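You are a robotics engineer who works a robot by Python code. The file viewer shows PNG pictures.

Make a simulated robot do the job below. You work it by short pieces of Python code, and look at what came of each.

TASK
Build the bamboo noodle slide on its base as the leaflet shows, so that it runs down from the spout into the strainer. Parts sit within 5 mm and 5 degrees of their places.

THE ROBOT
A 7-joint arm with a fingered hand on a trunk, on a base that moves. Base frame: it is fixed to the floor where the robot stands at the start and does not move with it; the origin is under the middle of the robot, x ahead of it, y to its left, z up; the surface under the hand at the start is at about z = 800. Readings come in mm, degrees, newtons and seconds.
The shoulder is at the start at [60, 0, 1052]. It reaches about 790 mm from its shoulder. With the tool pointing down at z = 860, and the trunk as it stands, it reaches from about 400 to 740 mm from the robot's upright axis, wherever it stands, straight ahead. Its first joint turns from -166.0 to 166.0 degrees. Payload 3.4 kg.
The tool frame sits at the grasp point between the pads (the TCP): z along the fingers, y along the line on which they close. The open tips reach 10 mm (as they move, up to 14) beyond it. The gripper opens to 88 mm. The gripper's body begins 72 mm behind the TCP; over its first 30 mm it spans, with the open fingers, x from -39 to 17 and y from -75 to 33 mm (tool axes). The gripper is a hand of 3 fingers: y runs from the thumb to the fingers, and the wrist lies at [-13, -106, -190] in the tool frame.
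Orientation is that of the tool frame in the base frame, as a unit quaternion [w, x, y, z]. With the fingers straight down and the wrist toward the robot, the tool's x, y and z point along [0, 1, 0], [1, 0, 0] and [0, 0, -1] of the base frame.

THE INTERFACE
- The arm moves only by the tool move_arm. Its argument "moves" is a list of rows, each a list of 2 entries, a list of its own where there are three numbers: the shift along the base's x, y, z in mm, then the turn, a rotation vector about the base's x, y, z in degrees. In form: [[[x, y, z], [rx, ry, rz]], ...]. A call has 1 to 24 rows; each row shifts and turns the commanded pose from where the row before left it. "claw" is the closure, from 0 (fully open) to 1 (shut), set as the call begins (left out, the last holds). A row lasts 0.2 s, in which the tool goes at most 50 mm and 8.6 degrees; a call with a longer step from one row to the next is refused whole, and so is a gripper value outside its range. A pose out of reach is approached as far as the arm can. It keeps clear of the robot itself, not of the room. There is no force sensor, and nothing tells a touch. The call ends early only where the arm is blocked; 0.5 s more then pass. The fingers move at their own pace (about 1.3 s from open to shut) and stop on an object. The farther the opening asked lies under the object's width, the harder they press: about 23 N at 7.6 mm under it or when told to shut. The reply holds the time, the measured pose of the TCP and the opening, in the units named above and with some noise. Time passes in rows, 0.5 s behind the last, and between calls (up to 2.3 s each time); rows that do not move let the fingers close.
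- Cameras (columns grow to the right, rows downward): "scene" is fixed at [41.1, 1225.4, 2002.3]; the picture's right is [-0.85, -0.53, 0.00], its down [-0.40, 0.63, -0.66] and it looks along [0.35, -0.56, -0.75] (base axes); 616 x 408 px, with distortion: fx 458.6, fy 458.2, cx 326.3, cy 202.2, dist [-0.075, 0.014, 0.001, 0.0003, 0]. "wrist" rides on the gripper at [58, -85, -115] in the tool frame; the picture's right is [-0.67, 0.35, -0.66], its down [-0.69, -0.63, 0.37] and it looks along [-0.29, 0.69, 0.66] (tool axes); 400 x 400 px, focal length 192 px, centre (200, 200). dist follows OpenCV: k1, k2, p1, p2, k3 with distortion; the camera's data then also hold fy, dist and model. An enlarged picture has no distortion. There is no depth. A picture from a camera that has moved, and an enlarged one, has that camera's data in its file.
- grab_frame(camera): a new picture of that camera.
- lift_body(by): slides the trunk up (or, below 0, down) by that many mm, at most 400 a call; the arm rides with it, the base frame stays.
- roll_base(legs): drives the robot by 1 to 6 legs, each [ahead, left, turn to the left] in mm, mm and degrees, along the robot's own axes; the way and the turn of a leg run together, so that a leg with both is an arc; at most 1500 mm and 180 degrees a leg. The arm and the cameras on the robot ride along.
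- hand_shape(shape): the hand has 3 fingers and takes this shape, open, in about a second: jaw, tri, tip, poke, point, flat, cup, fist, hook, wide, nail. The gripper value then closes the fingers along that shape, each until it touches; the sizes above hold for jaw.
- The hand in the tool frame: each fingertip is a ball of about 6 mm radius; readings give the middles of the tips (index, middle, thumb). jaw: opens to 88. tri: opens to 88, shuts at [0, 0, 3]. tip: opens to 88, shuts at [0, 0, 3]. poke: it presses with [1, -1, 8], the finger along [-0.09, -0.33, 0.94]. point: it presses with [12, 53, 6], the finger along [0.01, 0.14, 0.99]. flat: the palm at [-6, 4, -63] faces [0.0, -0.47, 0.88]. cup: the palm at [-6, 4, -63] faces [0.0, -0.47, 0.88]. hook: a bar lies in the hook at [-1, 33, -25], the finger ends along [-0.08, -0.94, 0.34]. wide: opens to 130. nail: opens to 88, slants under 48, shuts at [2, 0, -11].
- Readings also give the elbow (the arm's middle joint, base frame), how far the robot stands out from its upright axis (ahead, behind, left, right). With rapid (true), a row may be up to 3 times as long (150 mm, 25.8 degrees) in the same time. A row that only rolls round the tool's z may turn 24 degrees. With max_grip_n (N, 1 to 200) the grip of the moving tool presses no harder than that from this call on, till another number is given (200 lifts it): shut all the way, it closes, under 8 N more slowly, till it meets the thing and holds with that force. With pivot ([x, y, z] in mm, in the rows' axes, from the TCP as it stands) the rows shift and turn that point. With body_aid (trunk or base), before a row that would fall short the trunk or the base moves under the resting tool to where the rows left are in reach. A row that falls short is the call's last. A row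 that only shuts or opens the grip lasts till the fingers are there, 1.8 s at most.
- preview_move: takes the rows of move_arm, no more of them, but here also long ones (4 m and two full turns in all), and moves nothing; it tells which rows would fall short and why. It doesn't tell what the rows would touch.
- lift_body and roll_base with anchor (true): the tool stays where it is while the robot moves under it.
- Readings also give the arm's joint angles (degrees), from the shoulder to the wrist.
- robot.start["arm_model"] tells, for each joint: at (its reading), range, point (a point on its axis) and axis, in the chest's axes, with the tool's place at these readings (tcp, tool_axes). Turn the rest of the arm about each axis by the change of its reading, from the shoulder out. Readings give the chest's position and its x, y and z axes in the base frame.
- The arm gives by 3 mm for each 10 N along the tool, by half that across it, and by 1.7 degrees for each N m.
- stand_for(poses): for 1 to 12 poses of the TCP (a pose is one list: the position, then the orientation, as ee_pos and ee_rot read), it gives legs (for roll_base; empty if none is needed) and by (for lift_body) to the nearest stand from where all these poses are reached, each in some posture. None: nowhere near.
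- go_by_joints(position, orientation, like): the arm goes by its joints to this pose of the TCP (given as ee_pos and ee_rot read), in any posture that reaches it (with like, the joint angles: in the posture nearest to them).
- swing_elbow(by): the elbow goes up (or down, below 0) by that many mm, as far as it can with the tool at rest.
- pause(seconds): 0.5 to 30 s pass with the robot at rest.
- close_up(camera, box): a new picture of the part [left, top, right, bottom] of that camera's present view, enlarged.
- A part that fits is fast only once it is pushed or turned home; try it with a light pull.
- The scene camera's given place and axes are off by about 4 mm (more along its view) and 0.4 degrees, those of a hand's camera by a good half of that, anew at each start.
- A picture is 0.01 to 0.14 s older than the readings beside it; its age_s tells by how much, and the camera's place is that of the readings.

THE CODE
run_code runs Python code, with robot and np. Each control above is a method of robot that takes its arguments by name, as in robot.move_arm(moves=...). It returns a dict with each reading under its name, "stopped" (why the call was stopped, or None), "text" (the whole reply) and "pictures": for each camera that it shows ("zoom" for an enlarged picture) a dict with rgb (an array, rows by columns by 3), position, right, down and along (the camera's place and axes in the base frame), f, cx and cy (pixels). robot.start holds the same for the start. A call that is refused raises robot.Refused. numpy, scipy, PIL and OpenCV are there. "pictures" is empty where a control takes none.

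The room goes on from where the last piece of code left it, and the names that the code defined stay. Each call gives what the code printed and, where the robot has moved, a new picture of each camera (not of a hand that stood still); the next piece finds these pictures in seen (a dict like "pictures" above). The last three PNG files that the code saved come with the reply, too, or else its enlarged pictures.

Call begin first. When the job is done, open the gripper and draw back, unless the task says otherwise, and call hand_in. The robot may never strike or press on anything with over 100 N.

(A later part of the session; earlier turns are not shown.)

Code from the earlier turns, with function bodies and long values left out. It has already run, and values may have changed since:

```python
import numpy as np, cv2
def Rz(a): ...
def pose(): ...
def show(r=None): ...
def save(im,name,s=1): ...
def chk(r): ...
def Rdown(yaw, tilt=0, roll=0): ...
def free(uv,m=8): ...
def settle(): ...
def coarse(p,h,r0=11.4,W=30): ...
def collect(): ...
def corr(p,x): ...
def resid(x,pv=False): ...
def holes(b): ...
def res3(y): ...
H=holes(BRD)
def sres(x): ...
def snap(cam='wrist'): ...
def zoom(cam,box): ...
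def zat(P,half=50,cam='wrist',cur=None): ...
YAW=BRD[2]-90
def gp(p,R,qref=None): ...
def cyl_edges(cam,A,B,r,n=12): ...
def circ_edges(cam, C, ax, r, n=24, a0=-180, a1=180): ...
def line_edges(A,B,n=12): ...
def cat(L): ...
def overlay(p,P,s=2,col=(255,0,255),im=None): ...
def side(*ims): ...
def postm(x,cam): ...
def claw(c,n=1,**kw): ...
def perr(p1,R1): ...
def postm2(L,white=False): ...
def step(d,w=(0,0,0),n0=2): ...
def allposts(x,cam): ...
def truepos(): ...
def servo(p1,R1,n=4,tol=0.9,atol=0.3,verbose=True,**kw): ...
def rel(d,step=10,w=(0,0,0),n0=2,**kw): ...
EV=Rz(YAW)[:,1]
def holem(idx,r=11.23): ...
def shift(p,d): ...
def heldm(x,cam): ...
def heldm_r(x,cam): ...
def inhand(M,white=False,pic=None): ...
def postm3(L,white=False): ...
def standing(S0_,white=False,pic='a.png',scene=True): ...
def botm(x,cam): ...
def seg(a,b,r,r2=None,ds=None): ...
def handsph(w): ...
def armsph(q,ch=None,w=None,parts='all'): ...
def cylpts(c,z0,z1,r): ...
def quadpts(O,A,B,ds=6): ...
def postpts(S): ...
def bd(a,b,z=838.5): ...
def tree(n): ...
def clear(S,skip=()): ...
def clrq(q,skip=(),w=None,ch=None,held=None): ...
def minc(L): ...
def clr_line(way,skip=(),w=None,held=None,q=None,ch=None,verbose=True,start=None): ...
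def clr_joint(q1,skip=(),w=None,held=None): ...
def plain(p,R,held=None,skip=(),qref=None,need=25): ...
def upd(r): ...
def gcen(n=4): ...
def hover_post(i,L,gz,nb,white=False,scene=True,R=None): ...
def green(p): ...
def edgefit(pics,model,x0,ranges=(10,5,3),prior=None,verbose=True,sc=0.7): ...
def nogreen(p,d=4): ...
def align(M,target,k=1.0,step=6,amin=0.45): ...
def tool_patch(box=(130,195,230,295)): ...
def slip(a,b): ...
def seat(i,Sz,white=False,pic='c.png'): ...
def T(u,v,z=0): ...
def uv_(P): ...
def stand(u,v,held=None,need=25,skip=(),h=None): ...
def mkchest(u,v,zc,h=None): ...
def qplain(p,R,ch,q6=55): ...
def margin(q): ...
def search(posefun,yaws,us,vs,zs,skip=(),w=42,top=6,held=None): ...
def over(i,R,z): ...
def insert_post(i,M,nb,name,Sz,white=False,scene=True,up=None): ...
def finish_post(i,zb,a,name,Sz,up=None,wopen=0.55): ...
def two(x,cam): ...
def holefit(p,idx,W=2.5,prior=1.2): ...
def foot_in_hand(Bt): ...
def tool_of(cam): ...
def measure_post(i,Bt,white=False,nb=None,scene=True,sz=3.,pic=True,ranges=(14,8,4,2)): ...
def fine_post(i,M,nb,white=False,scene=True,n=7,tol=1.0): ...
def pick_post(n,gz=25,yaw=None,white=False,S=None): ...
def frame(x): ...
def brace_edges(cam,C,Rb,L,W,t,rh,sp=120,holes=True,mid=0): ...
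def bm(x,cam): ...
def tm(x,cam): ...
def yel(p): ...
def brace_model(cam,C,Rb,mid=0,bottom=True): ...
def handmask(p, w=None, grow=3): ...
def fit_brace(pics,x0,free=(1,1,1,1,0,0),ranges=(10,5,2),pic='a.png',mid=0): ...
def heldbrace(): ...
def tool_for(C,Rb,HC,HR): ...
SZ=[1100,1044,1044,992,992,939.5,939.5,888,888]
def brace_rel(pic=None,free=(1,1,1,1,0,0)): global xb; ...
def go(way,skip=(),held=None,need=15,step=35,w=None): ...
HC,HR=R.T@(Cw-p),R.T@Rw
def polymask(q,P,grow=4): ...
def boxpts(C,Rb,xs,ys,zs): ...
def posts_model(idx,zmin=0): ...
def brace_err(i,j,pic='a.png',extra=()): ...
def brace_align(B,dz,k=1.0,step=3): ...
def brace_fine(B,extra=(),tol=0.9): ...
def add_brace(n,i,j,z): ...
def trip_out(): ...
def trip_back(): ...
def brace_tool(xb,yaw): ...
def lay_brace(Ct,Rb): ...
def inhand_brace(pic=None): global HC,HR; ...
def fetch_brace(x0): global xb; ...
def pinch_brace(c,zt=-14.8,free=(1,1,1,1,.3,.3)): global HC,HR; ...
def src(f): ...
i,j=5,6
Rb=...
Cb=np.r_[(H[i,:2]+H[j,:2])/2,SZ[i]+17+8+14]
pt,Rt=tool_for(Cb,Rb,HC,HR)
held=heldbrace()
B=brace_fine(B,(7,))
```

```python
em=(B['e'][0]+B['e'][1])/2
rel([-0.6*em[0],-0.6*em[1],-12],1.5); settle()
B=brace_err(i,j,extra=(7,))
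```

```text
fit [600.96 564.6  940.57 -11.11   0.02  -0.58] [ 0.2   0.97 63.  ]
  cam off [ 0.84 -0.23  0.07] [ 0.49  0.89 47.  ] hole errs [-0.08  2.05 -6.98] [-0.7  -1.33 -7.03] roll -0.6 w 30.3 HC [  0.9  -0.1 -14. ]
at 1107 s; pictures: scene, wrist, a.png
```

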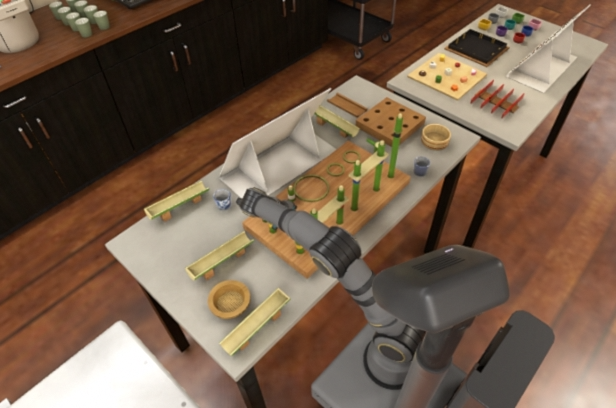

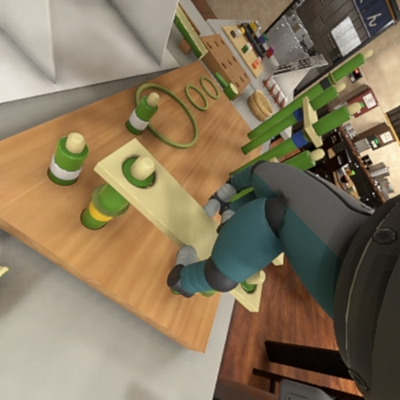

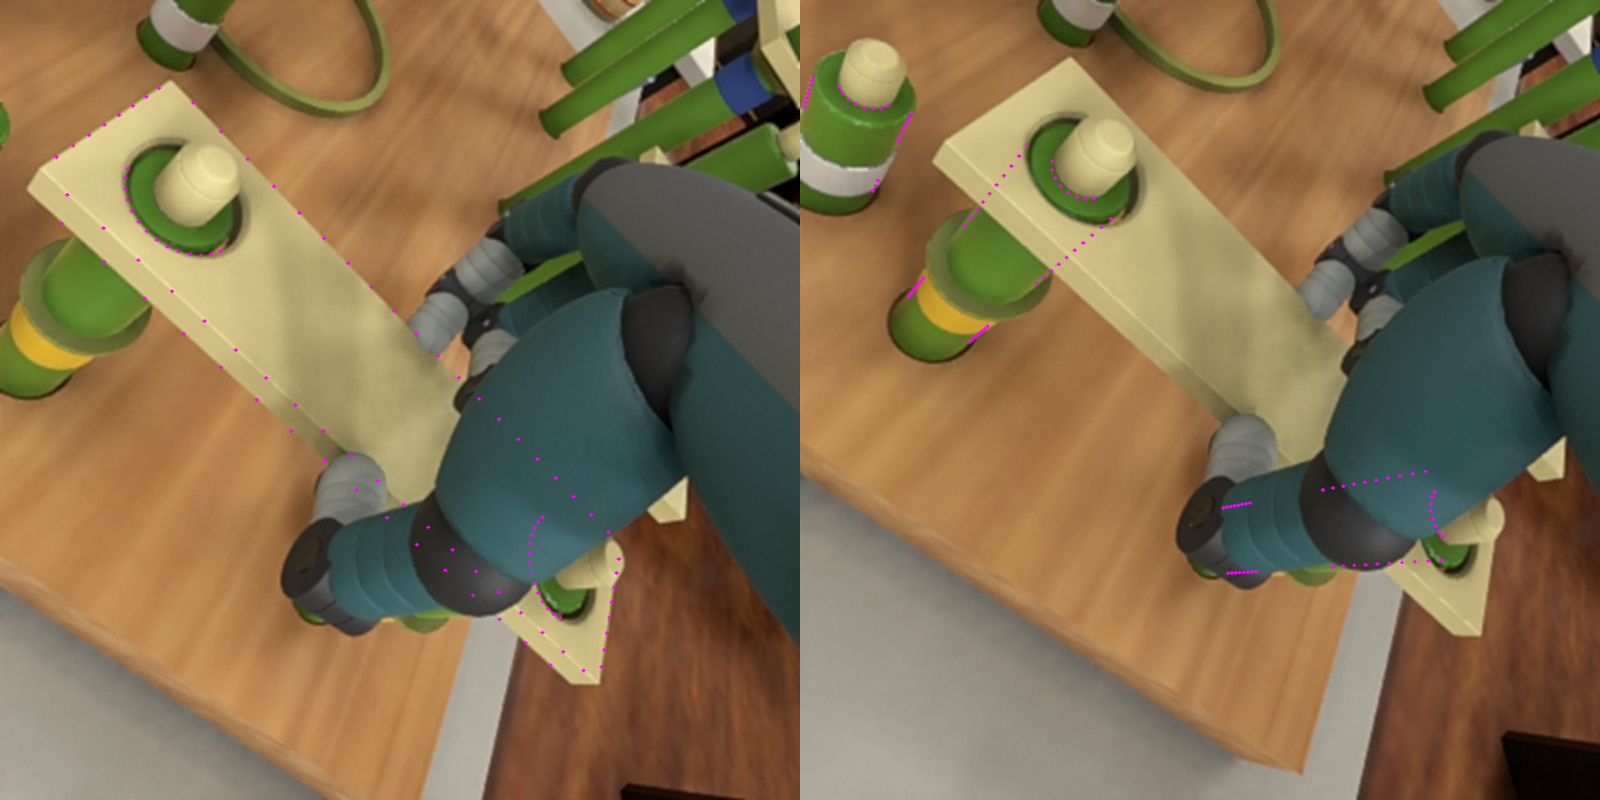

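```python
for k in range(2):
    em=(B['e'][0]+B['e'][1])/2
    r=rel([-0.4*em[0],-0.4*em[1],-17],2.5); assert not r['stopped']; settle()
    B=brace_err(i,j,extra=(7,))
    assert abs(B['e'][0][2]-B['e'][1][2])<4 and abs(HC[2]+14)<1.5
```

```text
fit [602.07 564.53 923.33 -10.74  -0.37   0.02] [ 0.23  0.92 61.  ]
  cam off [ 1.41  0.69 -0.02] [ 0.38  0.91 32.  ] hole errs [  0.45   0.75 -24.54] [ -0.02  -1.87 -23.76] roll 0.0 w 30.3 HC [  0.8  -0.3 -14.3]
fit [600.02 564.53 906.87  -9.52  -0.07   1.5 ] [ 0.23  0.93 56.  ]
  cam off [ 0.18 -0.56  0.27] [ 0.55  0.8  44.  ] hole errs [ -0.6    0.96 -40.96] [ -0.62   0.85 -40.81] roll 1.5 w 30.1 HC [  0.7  -0.  -14. ]
at 1112 s; pictures: scene, wrist, a.png
```

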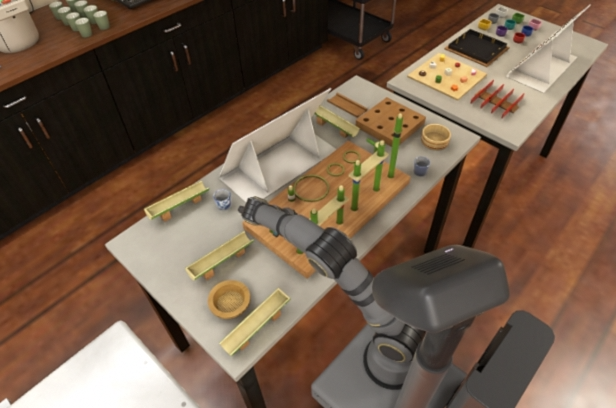

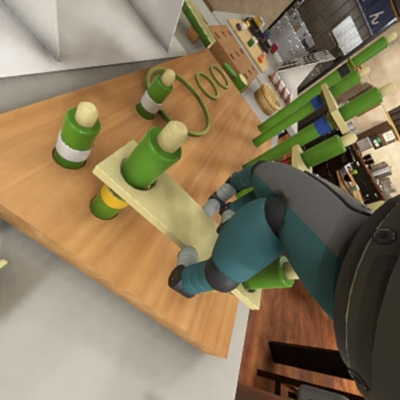

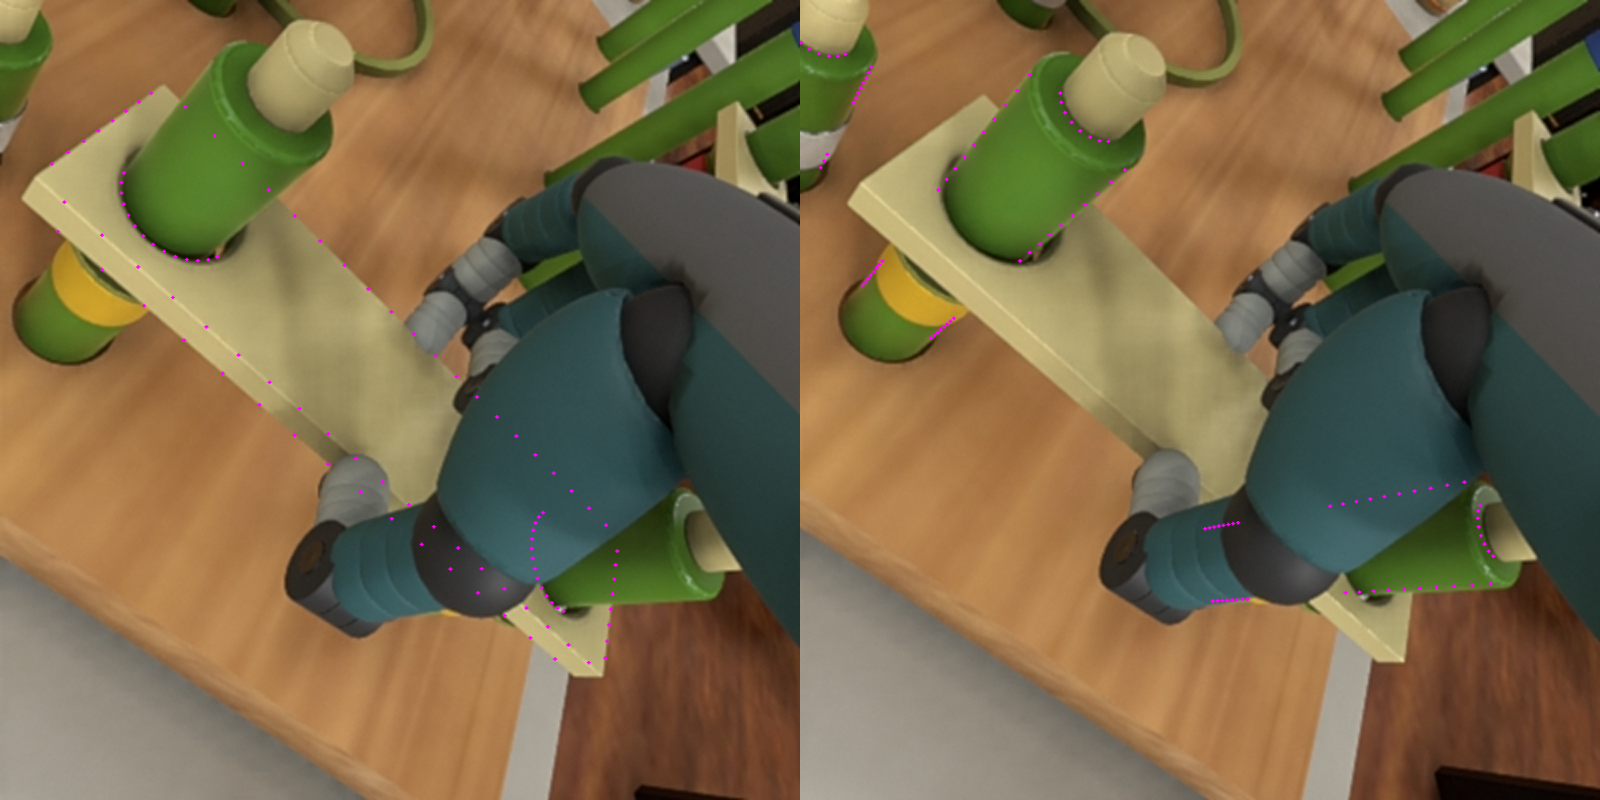

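```python
r=rel([0,0,-9],1.5); assert not r['stopped']; settle()
B=brace_err(i,j,extra=(7,))
claw(0.42,2); show()
rel([0,0,30],6); rel([0,0,130],18); show()
add_brace('braceY',i,j,SZ[i]-42)
cur=snap()
C=np.r_[(H[5,:2]+H[6,:2])/2,897.5]
zw=zat(C,100,cur=cur)
x=fit_brace([zw],np.r_[C,YAW,0,0],free=(1,1,1,1,1,1),ranges=(6,3,2),pic='b.png'); print(x.round(2),C)
```

```text
fit [600.87 563.25 897.84  -9.34   0.05   1.15] [ 0.25  0.96 56.  ]
  cam off [ 0.69 -0.38  0.21] [ 0.48  1.   43.  ] hole errs [ -0.32  -0.73 -49.81] [ -0.28  -0.47 -49.91] roll 1.2 w 30.1 HC [  0.5  -0.2 -14.5]
claw 0.42 w 50.4 [[0.2, 32.1, -9.1], [-7.9, -3.5, -40.1], [-0.3, -32.0, -9.9]] None
t 1115.9 p [599.3 563.2 884.6] z [-0.001  0.008 -1.   ] y [-0.175 -0.984 -0.008] grip 50.4 q [-13.9, 39.3, -19.1, 82.3, -27.9, 62.7, 103.1] stopped None
t 1119.5 p [ 598.8  565.  1043.8] z [-0.001  0.01  -1.   ] y [-0.175 -0.984 -0.01 ] grip 50.4 q [-13.1, 30.9, -19.9, 64.9, -26.5, 84.1, 88.9] stopped None
Traceback (most recent call last):
  File "code85", line 19, in fit_brace
    x=edgefit(pics,m,x0,ranges=ranges,prior=pr)
  File "code54", line 29, in edgefit
    s_=least_squares(ff,x); x=s_.x
  File "code54", line 27, in ff
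    r=f(x); c=max(sc,rg/5); r=np.sign(r)*c*np.sqrt(np.log1p((r/c)**2))
  File "code54", line 24, in f
    o=[((proj(p,model(x,p)[0])-q)*n).sum(1)*w for p,(q,n,w) in zip(pics,T)]
         ~~~~~~~~~~~~~~~~~~~~~^~
ValueError: operands could not be broadcast together with shapes (84,2) (100,2)
at 1120 s; pictures: scene, wrist, a.png
```

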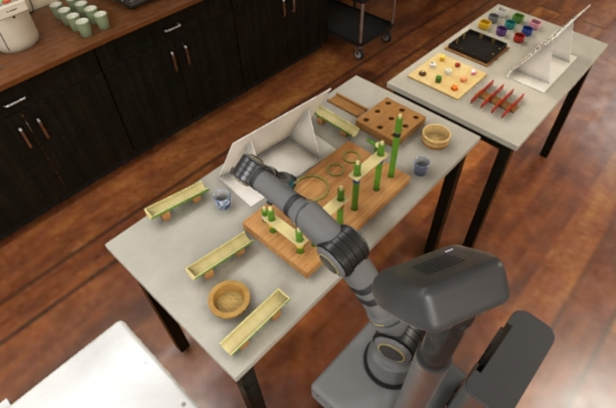

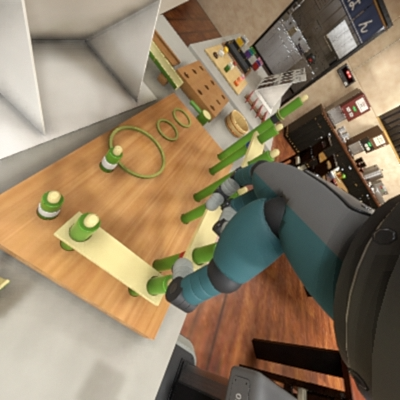

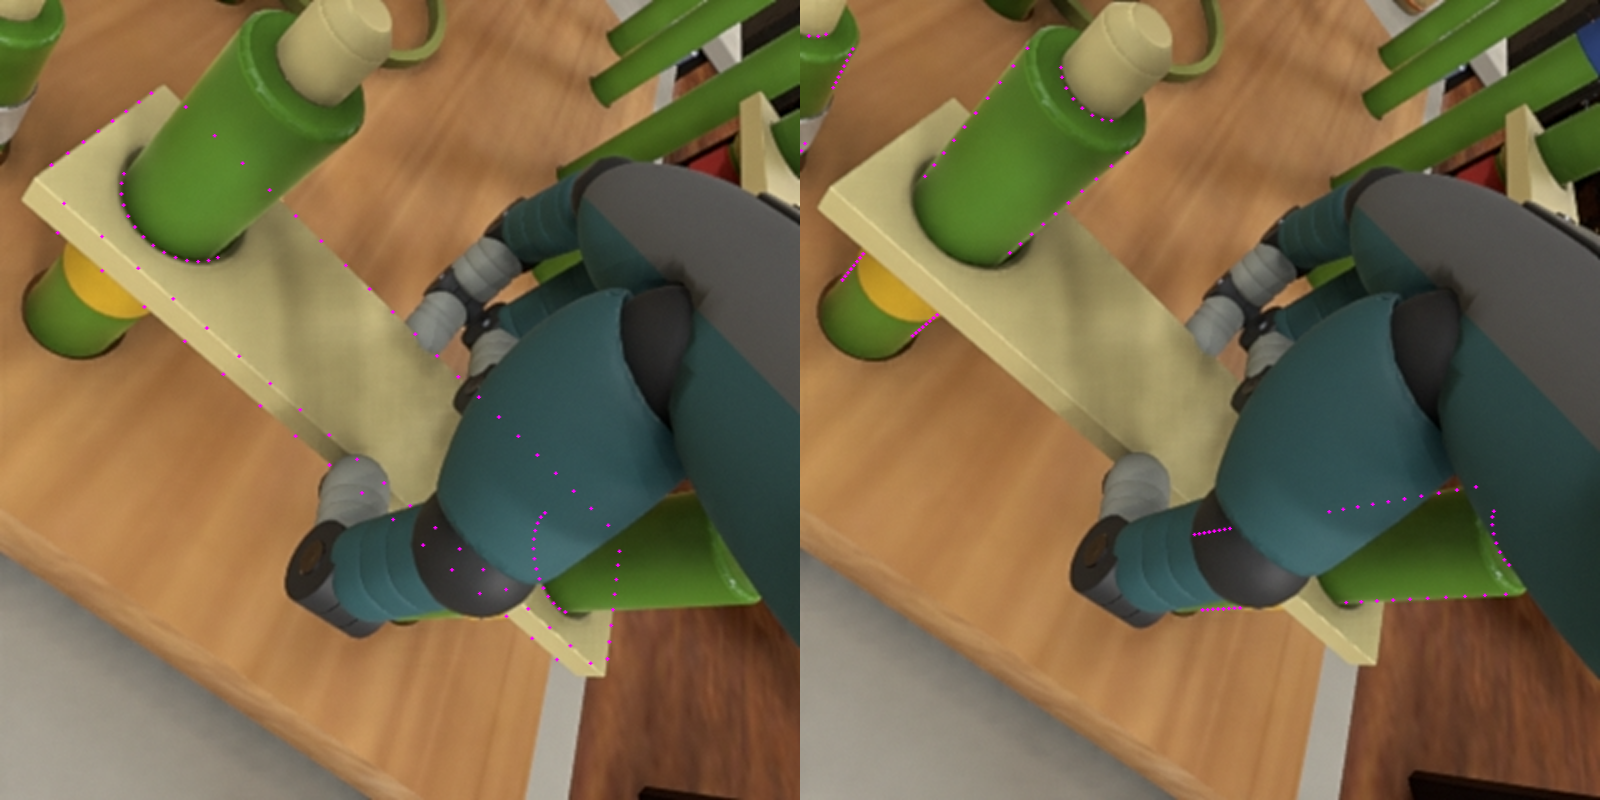

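```python
cur=snap()
RP=[zat(np.array([650,260,840.]),70,cur=cur)]
go([(T(75,450,1150),Rdown(YAW-90)),(T(60,450,1170),Rdown(YAW))],w=50,step=30); show()
plain(T(60,450,1170),Rdown(YAW))
stand(-470,250); show()
go([(T(80,150,1150),Rdown(YAW))],w=50,step=30)
cur=snap()
RP.append(zat(np.array([650,260,840.]),80,cur=cur))
RP.append(zat(np.array([650,260,840.]),50,cam='scene'))
save(side(*[cv2.resize(q['rgb'],None,fx=1.3,fy=1.3,interpolation=cv2.INTER_CUBIC) for q in RP[:2]]),'a.png')
save(cv2.resize(RP[2]['rgb'],None,fx=2,fy=2,interpolation=cv2.INTER_CUBIC),'b.png')
```

```text
clearance {'arm': (241.7, 'redR'), 'hand': (72.0, 'redR')} ik err 0.0 q [ 10.  11.  -9.  69.  14.  66. -20.]
t 1124.1 p [ 586.6  565.8 1170.5] z [ 0.001 -0.01  -1.   ] y [ 0.987 -0.158  0.002] grip 50.4 q [10.6, 11.2, -8.2, 67.7, 13.6, 66.0, -20.4] stopped None
joint path {'arm': (290.4, 'table'), 'hand': (159.6, 'redR')}
t 1124.9 p [ 585.9  566.9 1170.7] z [-0.003  0.    -1.   ] y [ 0.986 -0.166 -0.003] grip 50.4 q [18.0, 11.1, 1.1, 67.6, 10.8, 66.2, -18.4] stopped None
roll {'arm': (224.6, 'black'), 'hand': (101.6, 'blueR')}
base [ 27.2 451.9  -9.2] None
t 1127.2 p [ 534.4  269.  1170.2] z [-0.003 -0.003 -1.   ] y [ 0.987 -0.161 -0.003] grip 50.4 q [18.0, 11.1, 1.0, 67.6, 10.9, 66.2, -18.4] stopped None
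clearance {'arm': (202.5, 'black'), 'hand': (102.3, 'blueR')} ik err 0.0 q [ 17.  14.   1.  67.  10.  63. -17.]
at 1128 s; pictures: scene, wrist, a.png, b.png
```

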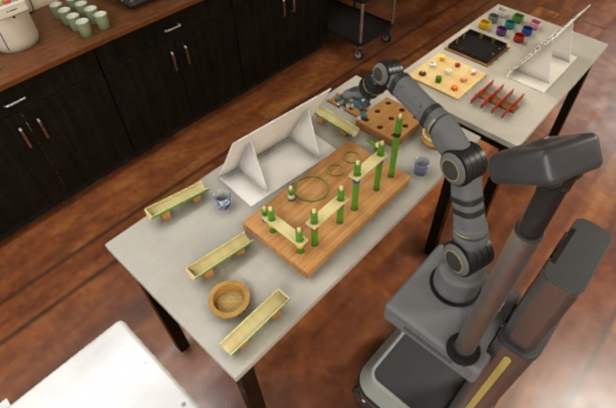

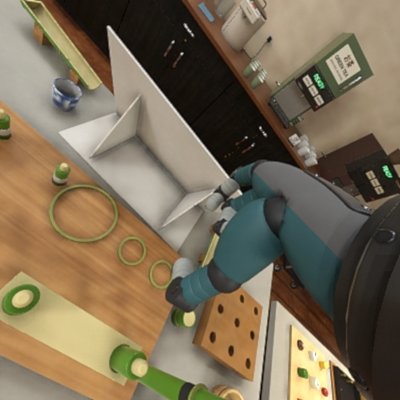

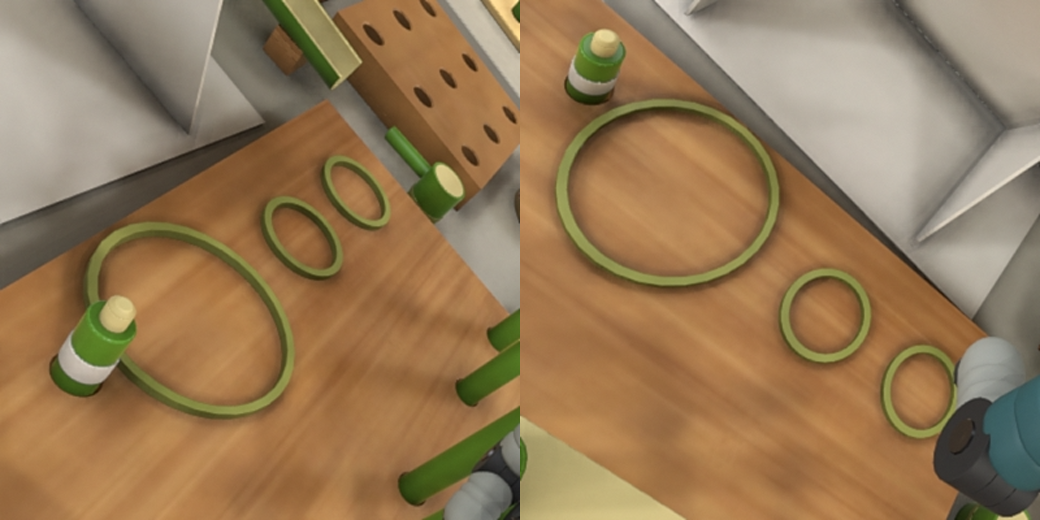

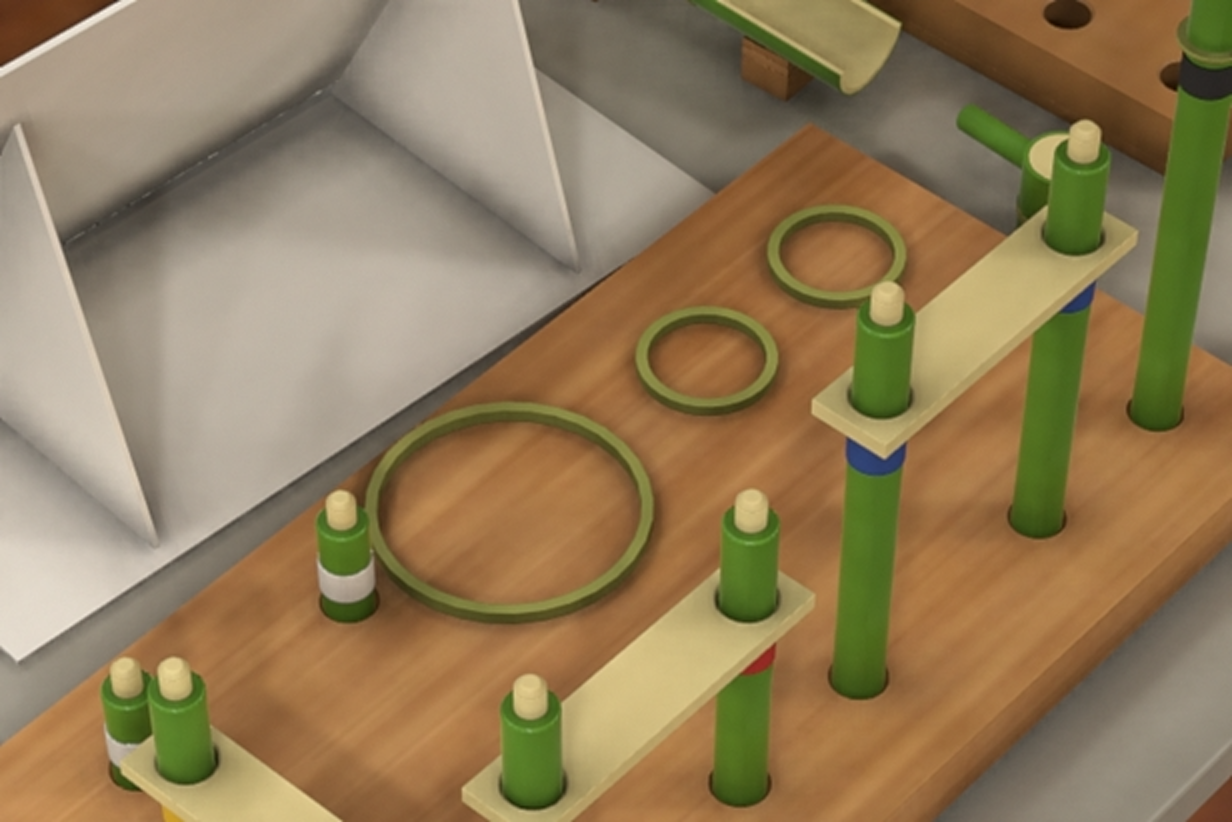

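```python
ZB=838.3
def ring_model(x,cam):
    C=np.r_[x[:2],ZB]; ri,ro,h=x[2:5]; up=np.array([0,0,1.])
    return cat([circ_edges(cam,C+up*h,up,ro,16,100,260),circ_edges(cam,C+up*h,up,ri,16,-80,80),circ_edges(cam,C,up,ro,14,-70,70),circ_edges(cam,C,up,ri,14,115,245)])
RP[1]=handmask(RP[1])
RING=[]
for x0 in ([625,125,28,33,4],[640,215,28,33,4],[665,342,60,65,4]):
    x=edgefit(RP,ring_model,x0,ranges=(14,8,4,2),prior=[10,10,3,3,2]); RING.append(x); print(uv_(x[:2]))
    for q in RP: 
        y=edgefit([q],ring_model,x,ranges=(4,2),prior=[10,10,.01,.01,.01],verbose=False); print('   ',uv_(y[:2]),edgefit.q)
save(side(*[overlay(q,np.vstack([ring_model(x,q)[0] for x in RING]),1.1) for q in RP]),'a.png')
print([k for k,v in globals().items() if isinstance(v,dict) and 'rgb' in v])
import os; print(sorted(os.listdir('.')))
```

```text
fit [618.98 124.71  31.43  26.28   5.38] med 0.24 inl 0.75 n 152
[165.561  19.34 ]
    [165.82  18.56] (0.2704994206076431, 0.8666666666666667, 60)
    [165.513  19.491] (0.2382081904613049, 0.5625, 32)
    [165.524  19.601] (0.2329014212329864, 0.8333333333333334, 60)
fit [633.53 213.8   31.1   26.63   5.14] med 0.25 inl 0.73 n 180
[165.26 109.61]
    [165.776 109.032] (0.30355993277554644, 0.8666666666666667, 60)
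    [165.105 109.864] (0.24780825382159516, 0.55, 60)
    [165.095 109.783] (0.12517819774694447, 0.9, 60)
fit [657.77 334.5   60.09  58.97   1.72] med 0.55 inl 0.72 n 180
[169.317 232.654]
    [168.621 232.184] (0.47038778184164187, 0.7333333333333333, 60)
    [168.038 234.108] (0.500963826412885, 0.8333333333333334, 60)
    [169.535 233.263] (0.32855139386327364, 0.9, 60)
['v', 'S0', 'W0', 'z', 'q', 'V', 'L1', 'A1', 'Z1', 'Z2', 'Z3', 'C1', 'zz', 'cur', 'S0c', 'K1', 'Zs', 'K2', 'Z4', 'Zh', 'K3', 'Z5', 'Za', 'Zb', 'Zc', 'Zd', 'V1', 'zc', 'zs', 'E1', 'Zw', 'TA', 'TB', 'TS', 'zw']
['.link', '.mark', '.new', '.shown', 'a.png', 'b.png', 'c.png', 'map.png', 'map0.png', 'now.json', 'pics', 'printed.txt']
at 1128 s; pictures: a.png
```

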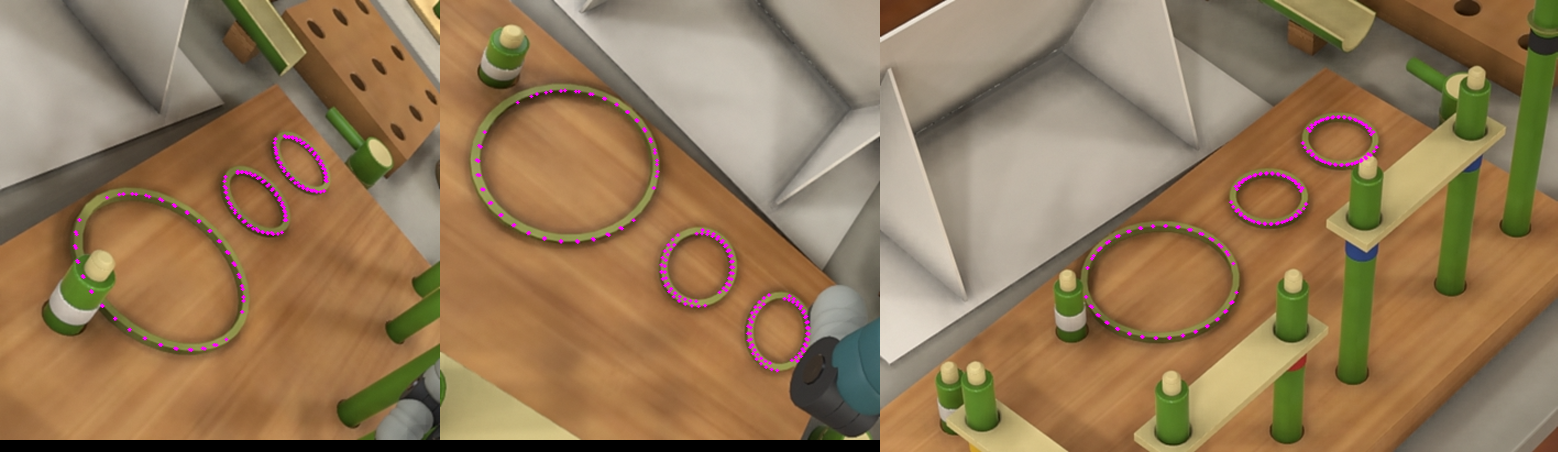

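```python
RING=[]
for x0 in (np.r_[T(165,20)[:2],26.3,31.3,5],np.r_[T(165,110)[:2],26.3,31.3,5],np.r_[T(170,235)[:2],58,63,5]):
    x=edgefit(RP,ring_model,x0,ranges=(4,3,2),prior=[10,10,3,3,2]); RING.append(x); print(uv_(x[:2]))
    for q in RP: 
        y=edgefit([q],ring_model,x,ranges=(3,2),prior=[10,10,.01,.01,.01],verbose=False); print('   ',uv_(y[:2]),edgefit.q)
save(overlay(RP[2],np.vstack([ring_model(x,RP[2])[0] for x in RING]),2),'a.png')
print(len(os.listdir('pics')),sorted(os.listdir('pics'))[:10])
th=[cv2.resize(globals()[k]['rgb'],(260,260)) for k in ['L1','A1','Z1','Z2','Z3','C1','K1','Zs','K2','Z4','Zh','K3','Z5','Zc','Zd','V1','E1','Zw']]
save(np.vstack([np.hstack(th[i:i+6]) for i in (0,6,12)]),'b.png')
```

```text
fit [618.9  124.64  25.67  28.75   2.49] med 0.58 inl 0.67 n 152
[165.499  19.265]
    [165.939  18.571] (0.702887034717764, 0.6, 60)
    [165.75  19.42] (0.41367533412582885, 0.84375, 32)
    [165.341  19.213] (0.49662111443545953, 0.6666666666666666, 60)
fit [635.66 212.39  26.95  31.61   0.58] med 0.45 inl 0.67 n 180
[167.594 108.579]
    [167.398 108.912] (0.5760456483780043, 0.7833333333333333, 60)
    [167.559 108.512] (0.02504319207295977, 1.0, 60)
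    [168.465 105.804] (0.15424722545806174, 1.0, 60)
fit [659.64 337.01  57.51  61.96   1.26] med 0.35 inl 0.74 n 179
[170.749 235.441]
    [170.968 235.191] (0.5203047374974623, 0.6949152542372882, 59)
    [170.709 235.376] (0.019959001347835528, 1.0, 60)
    [170.21  236.131] (0.752820536341078, 0.6333333333333333, 60)
2066 ['000_scene.json', '000_scene.png', '000_wrist.json', '000_wrist.png', '001_scene.json', '001_scene.png', '001_wrist.json', '001_wrist.png', '002_zoom.json', '002_zoom.png']
at 1128 s; pictures: a.png, b.png
```

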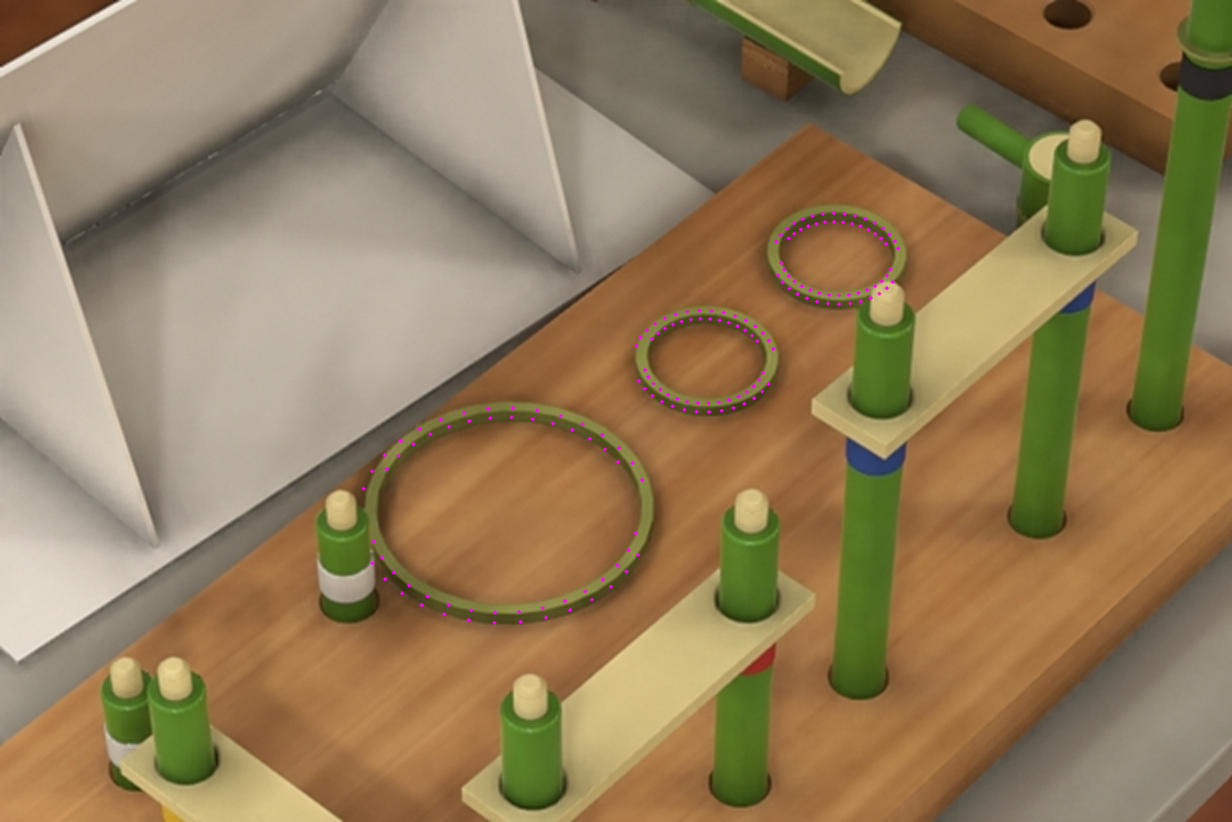

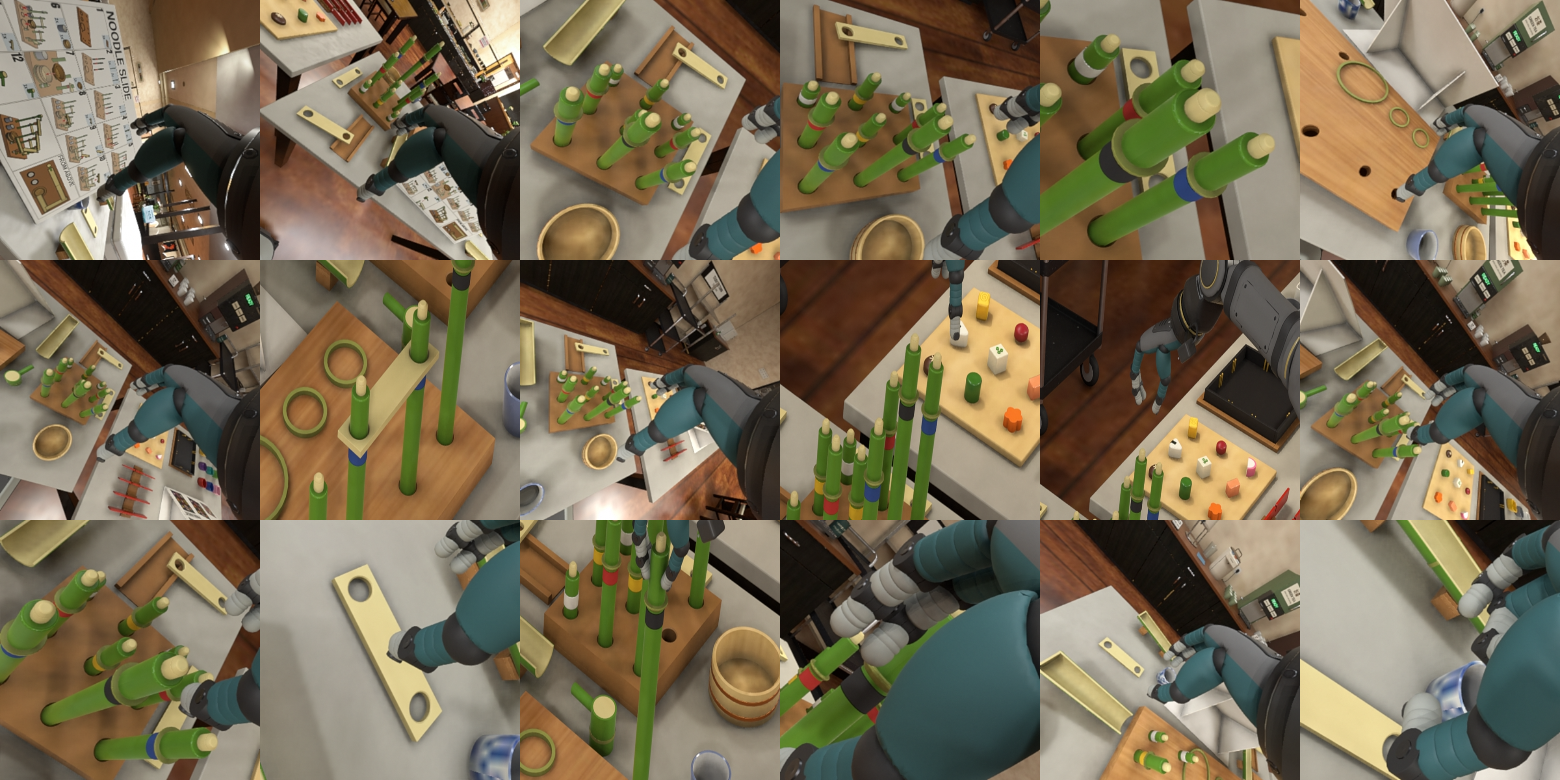

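```python
def chroma(q,k=400,f=lambda r,g,b:(g-r)/(r+g+b+10)):
    q=dict(q); im=cv2.GaussianBlur(q['rgb'].astype(np.float32),(0,0),0.7); c=f(im[...,0],im[...,1],im[...,2])*k
    q['feat']=np.stack([c,c,c],-1); return q
RPc=[chroma(q) for q in RP]
RING=[]
for x0 in (np.r_[T(165,20)[:2],26.3,31.3,5],np.r_[T(165,110)[:2],26.3,31.3,5],np.r_[T(170,235)[:2],58,63,5]):
    x=edgefit(RPc,ring_model,x0,ranges=(6,3,2),prior=[10,10,3,3,2]); RING.append(x); print(uv_(x[:2]))
    for q in RPc: 
        y=edgefit([q],ring_model,x,ranges=(3,2),prior=[10,10,.01,.01,.01],verbose=False); print('   ',uv_(y[:2]),edgefit.q)
save(overlay(RP[2],np.vstack([ring_model(x,RP[2])[0] for x in RING]),2),'a.png')
from PIL import Image
fs=[f for f in sorted(os.listdir('pics'),key=lambda s:int(s.split('_')[0])) if f.endswith('zoom.png')][:40]
th=[]
for f in fs:
    im=cv2.resize(np.array(Image.open('pics/'+f).convert('RGB')),(195,195)); cv2.putText(im,f[:3],(4,20),0,0.7,(255,0,255),2); th.append(im)
save(np.vstack([np.hstack(th[i:i+8]) for i in range(0,40,8)]),'b.png')
```

```text
fit [619.12 124.14  26.42  31.11   5.52] med 0.25 inl 1.00 n 149
[165.796  18.808]
    [165.953  17.914] (0.16346507269356791, 1.0, 60)
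    [165.946  19.   ] (0.03620492960351786, 1.0, 31)
    [165.623  19.078] (0.021551900510139124, 1.0, 58)
fit [633.99 213.18  26.45  31.21   5.63] med 0.24 inl 0.99 n 180
[165.819 109.079]
    [166.06  108.409] (0.08875653587969459, 1.0, 60)
    [166.007 109.321] (0.015688738340657732, 1.0, 60)
    [165.545 109.226] (0.034538754867484825, 1.0, 60)
fit [657.47 336.52  56.48  61.29   6.9 ] med 0.25 inl 0.97 n 179
[168.687 234.598]
    [168.927 234.245] (0.2261057684565593, 0.9491525423728814, 59)
    [168.75  235.091] (0.162906122555596, 1.0, 60)
    [168.295 234.501] (0.2055334003447576, 1.0, 60)
at 1128 s; pictures: a.png, b.png
```

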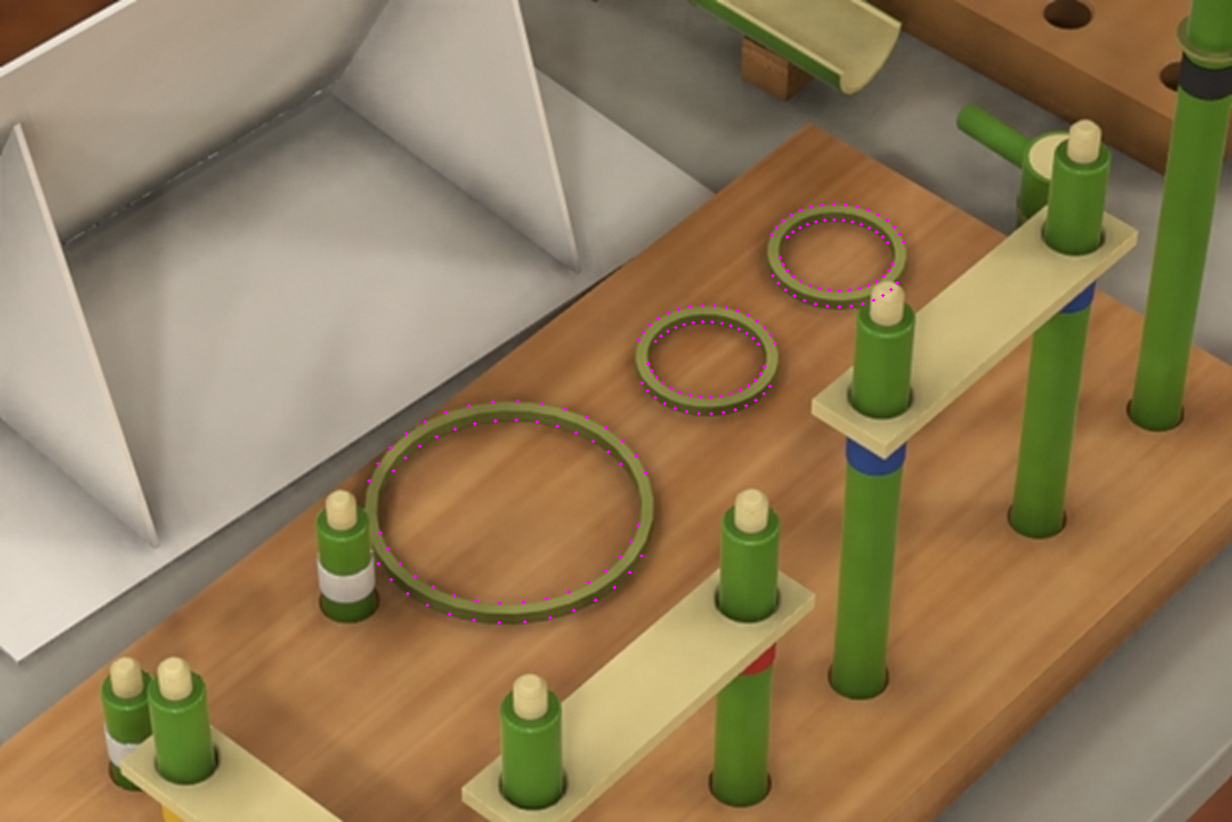

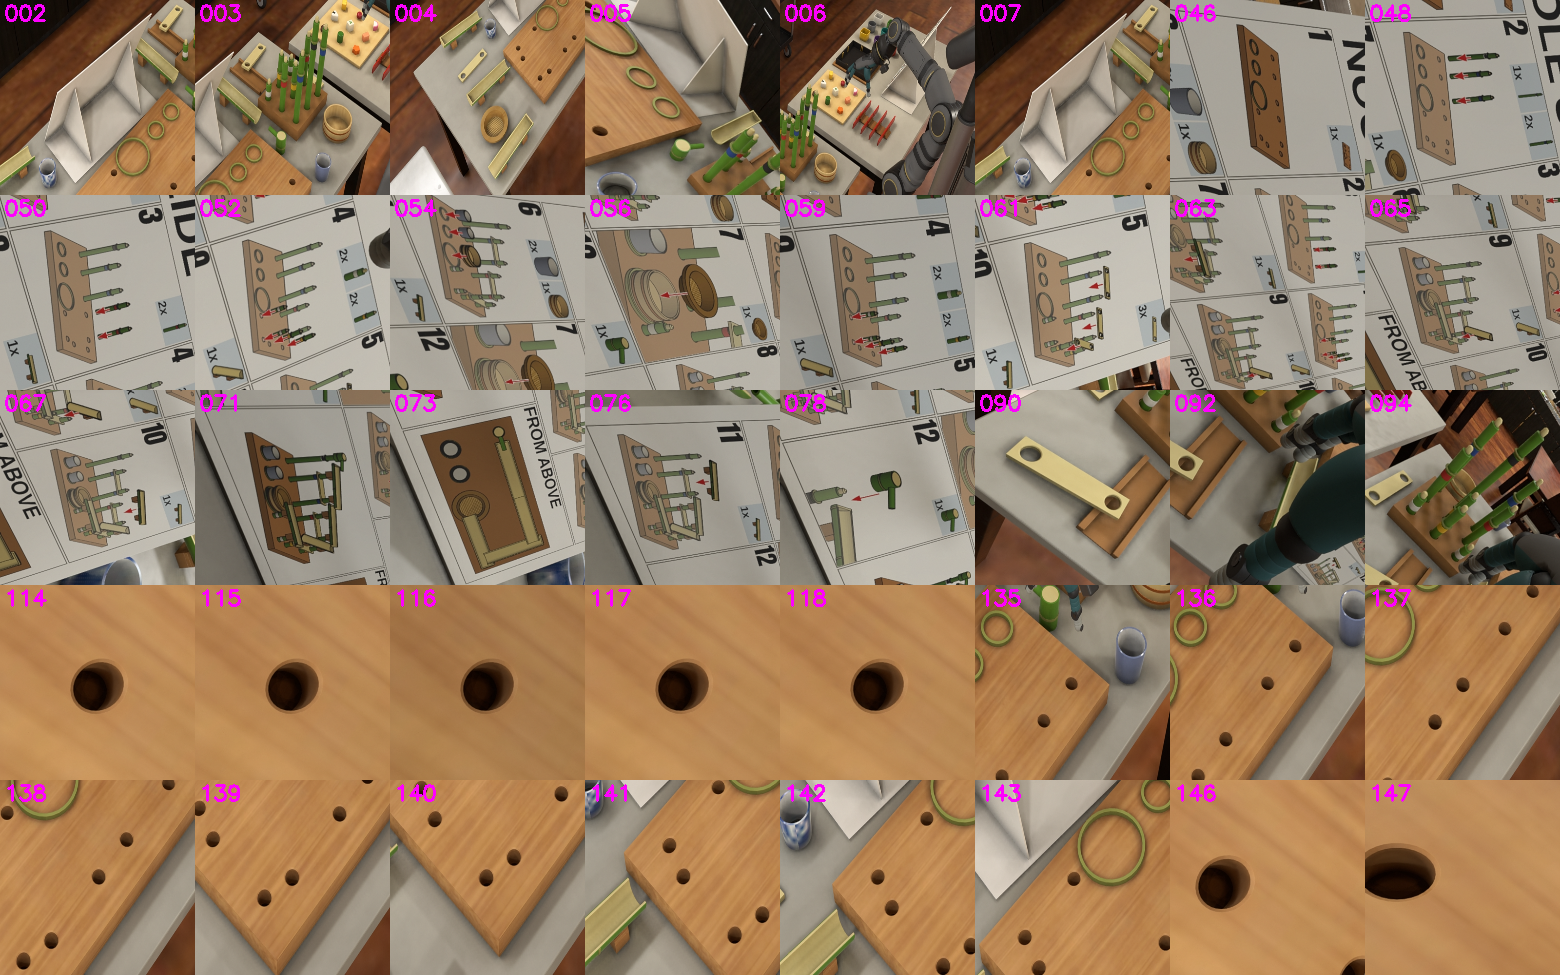

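```python
def ld(n): return cv2.resize(np.rot90(np.array(Image.open('pics/%03d_zoom.png'%n).convert('RGB'))),(780,780),interpolation=cv2.INTER_CUBIC)
save(np.hstack([ld(54),ld(56)]),'a.png'); save(np.hstack([ld(71),ld(73)]),'b.png')
```

```text
at 1128 s; pictures: a.png, b.png
```

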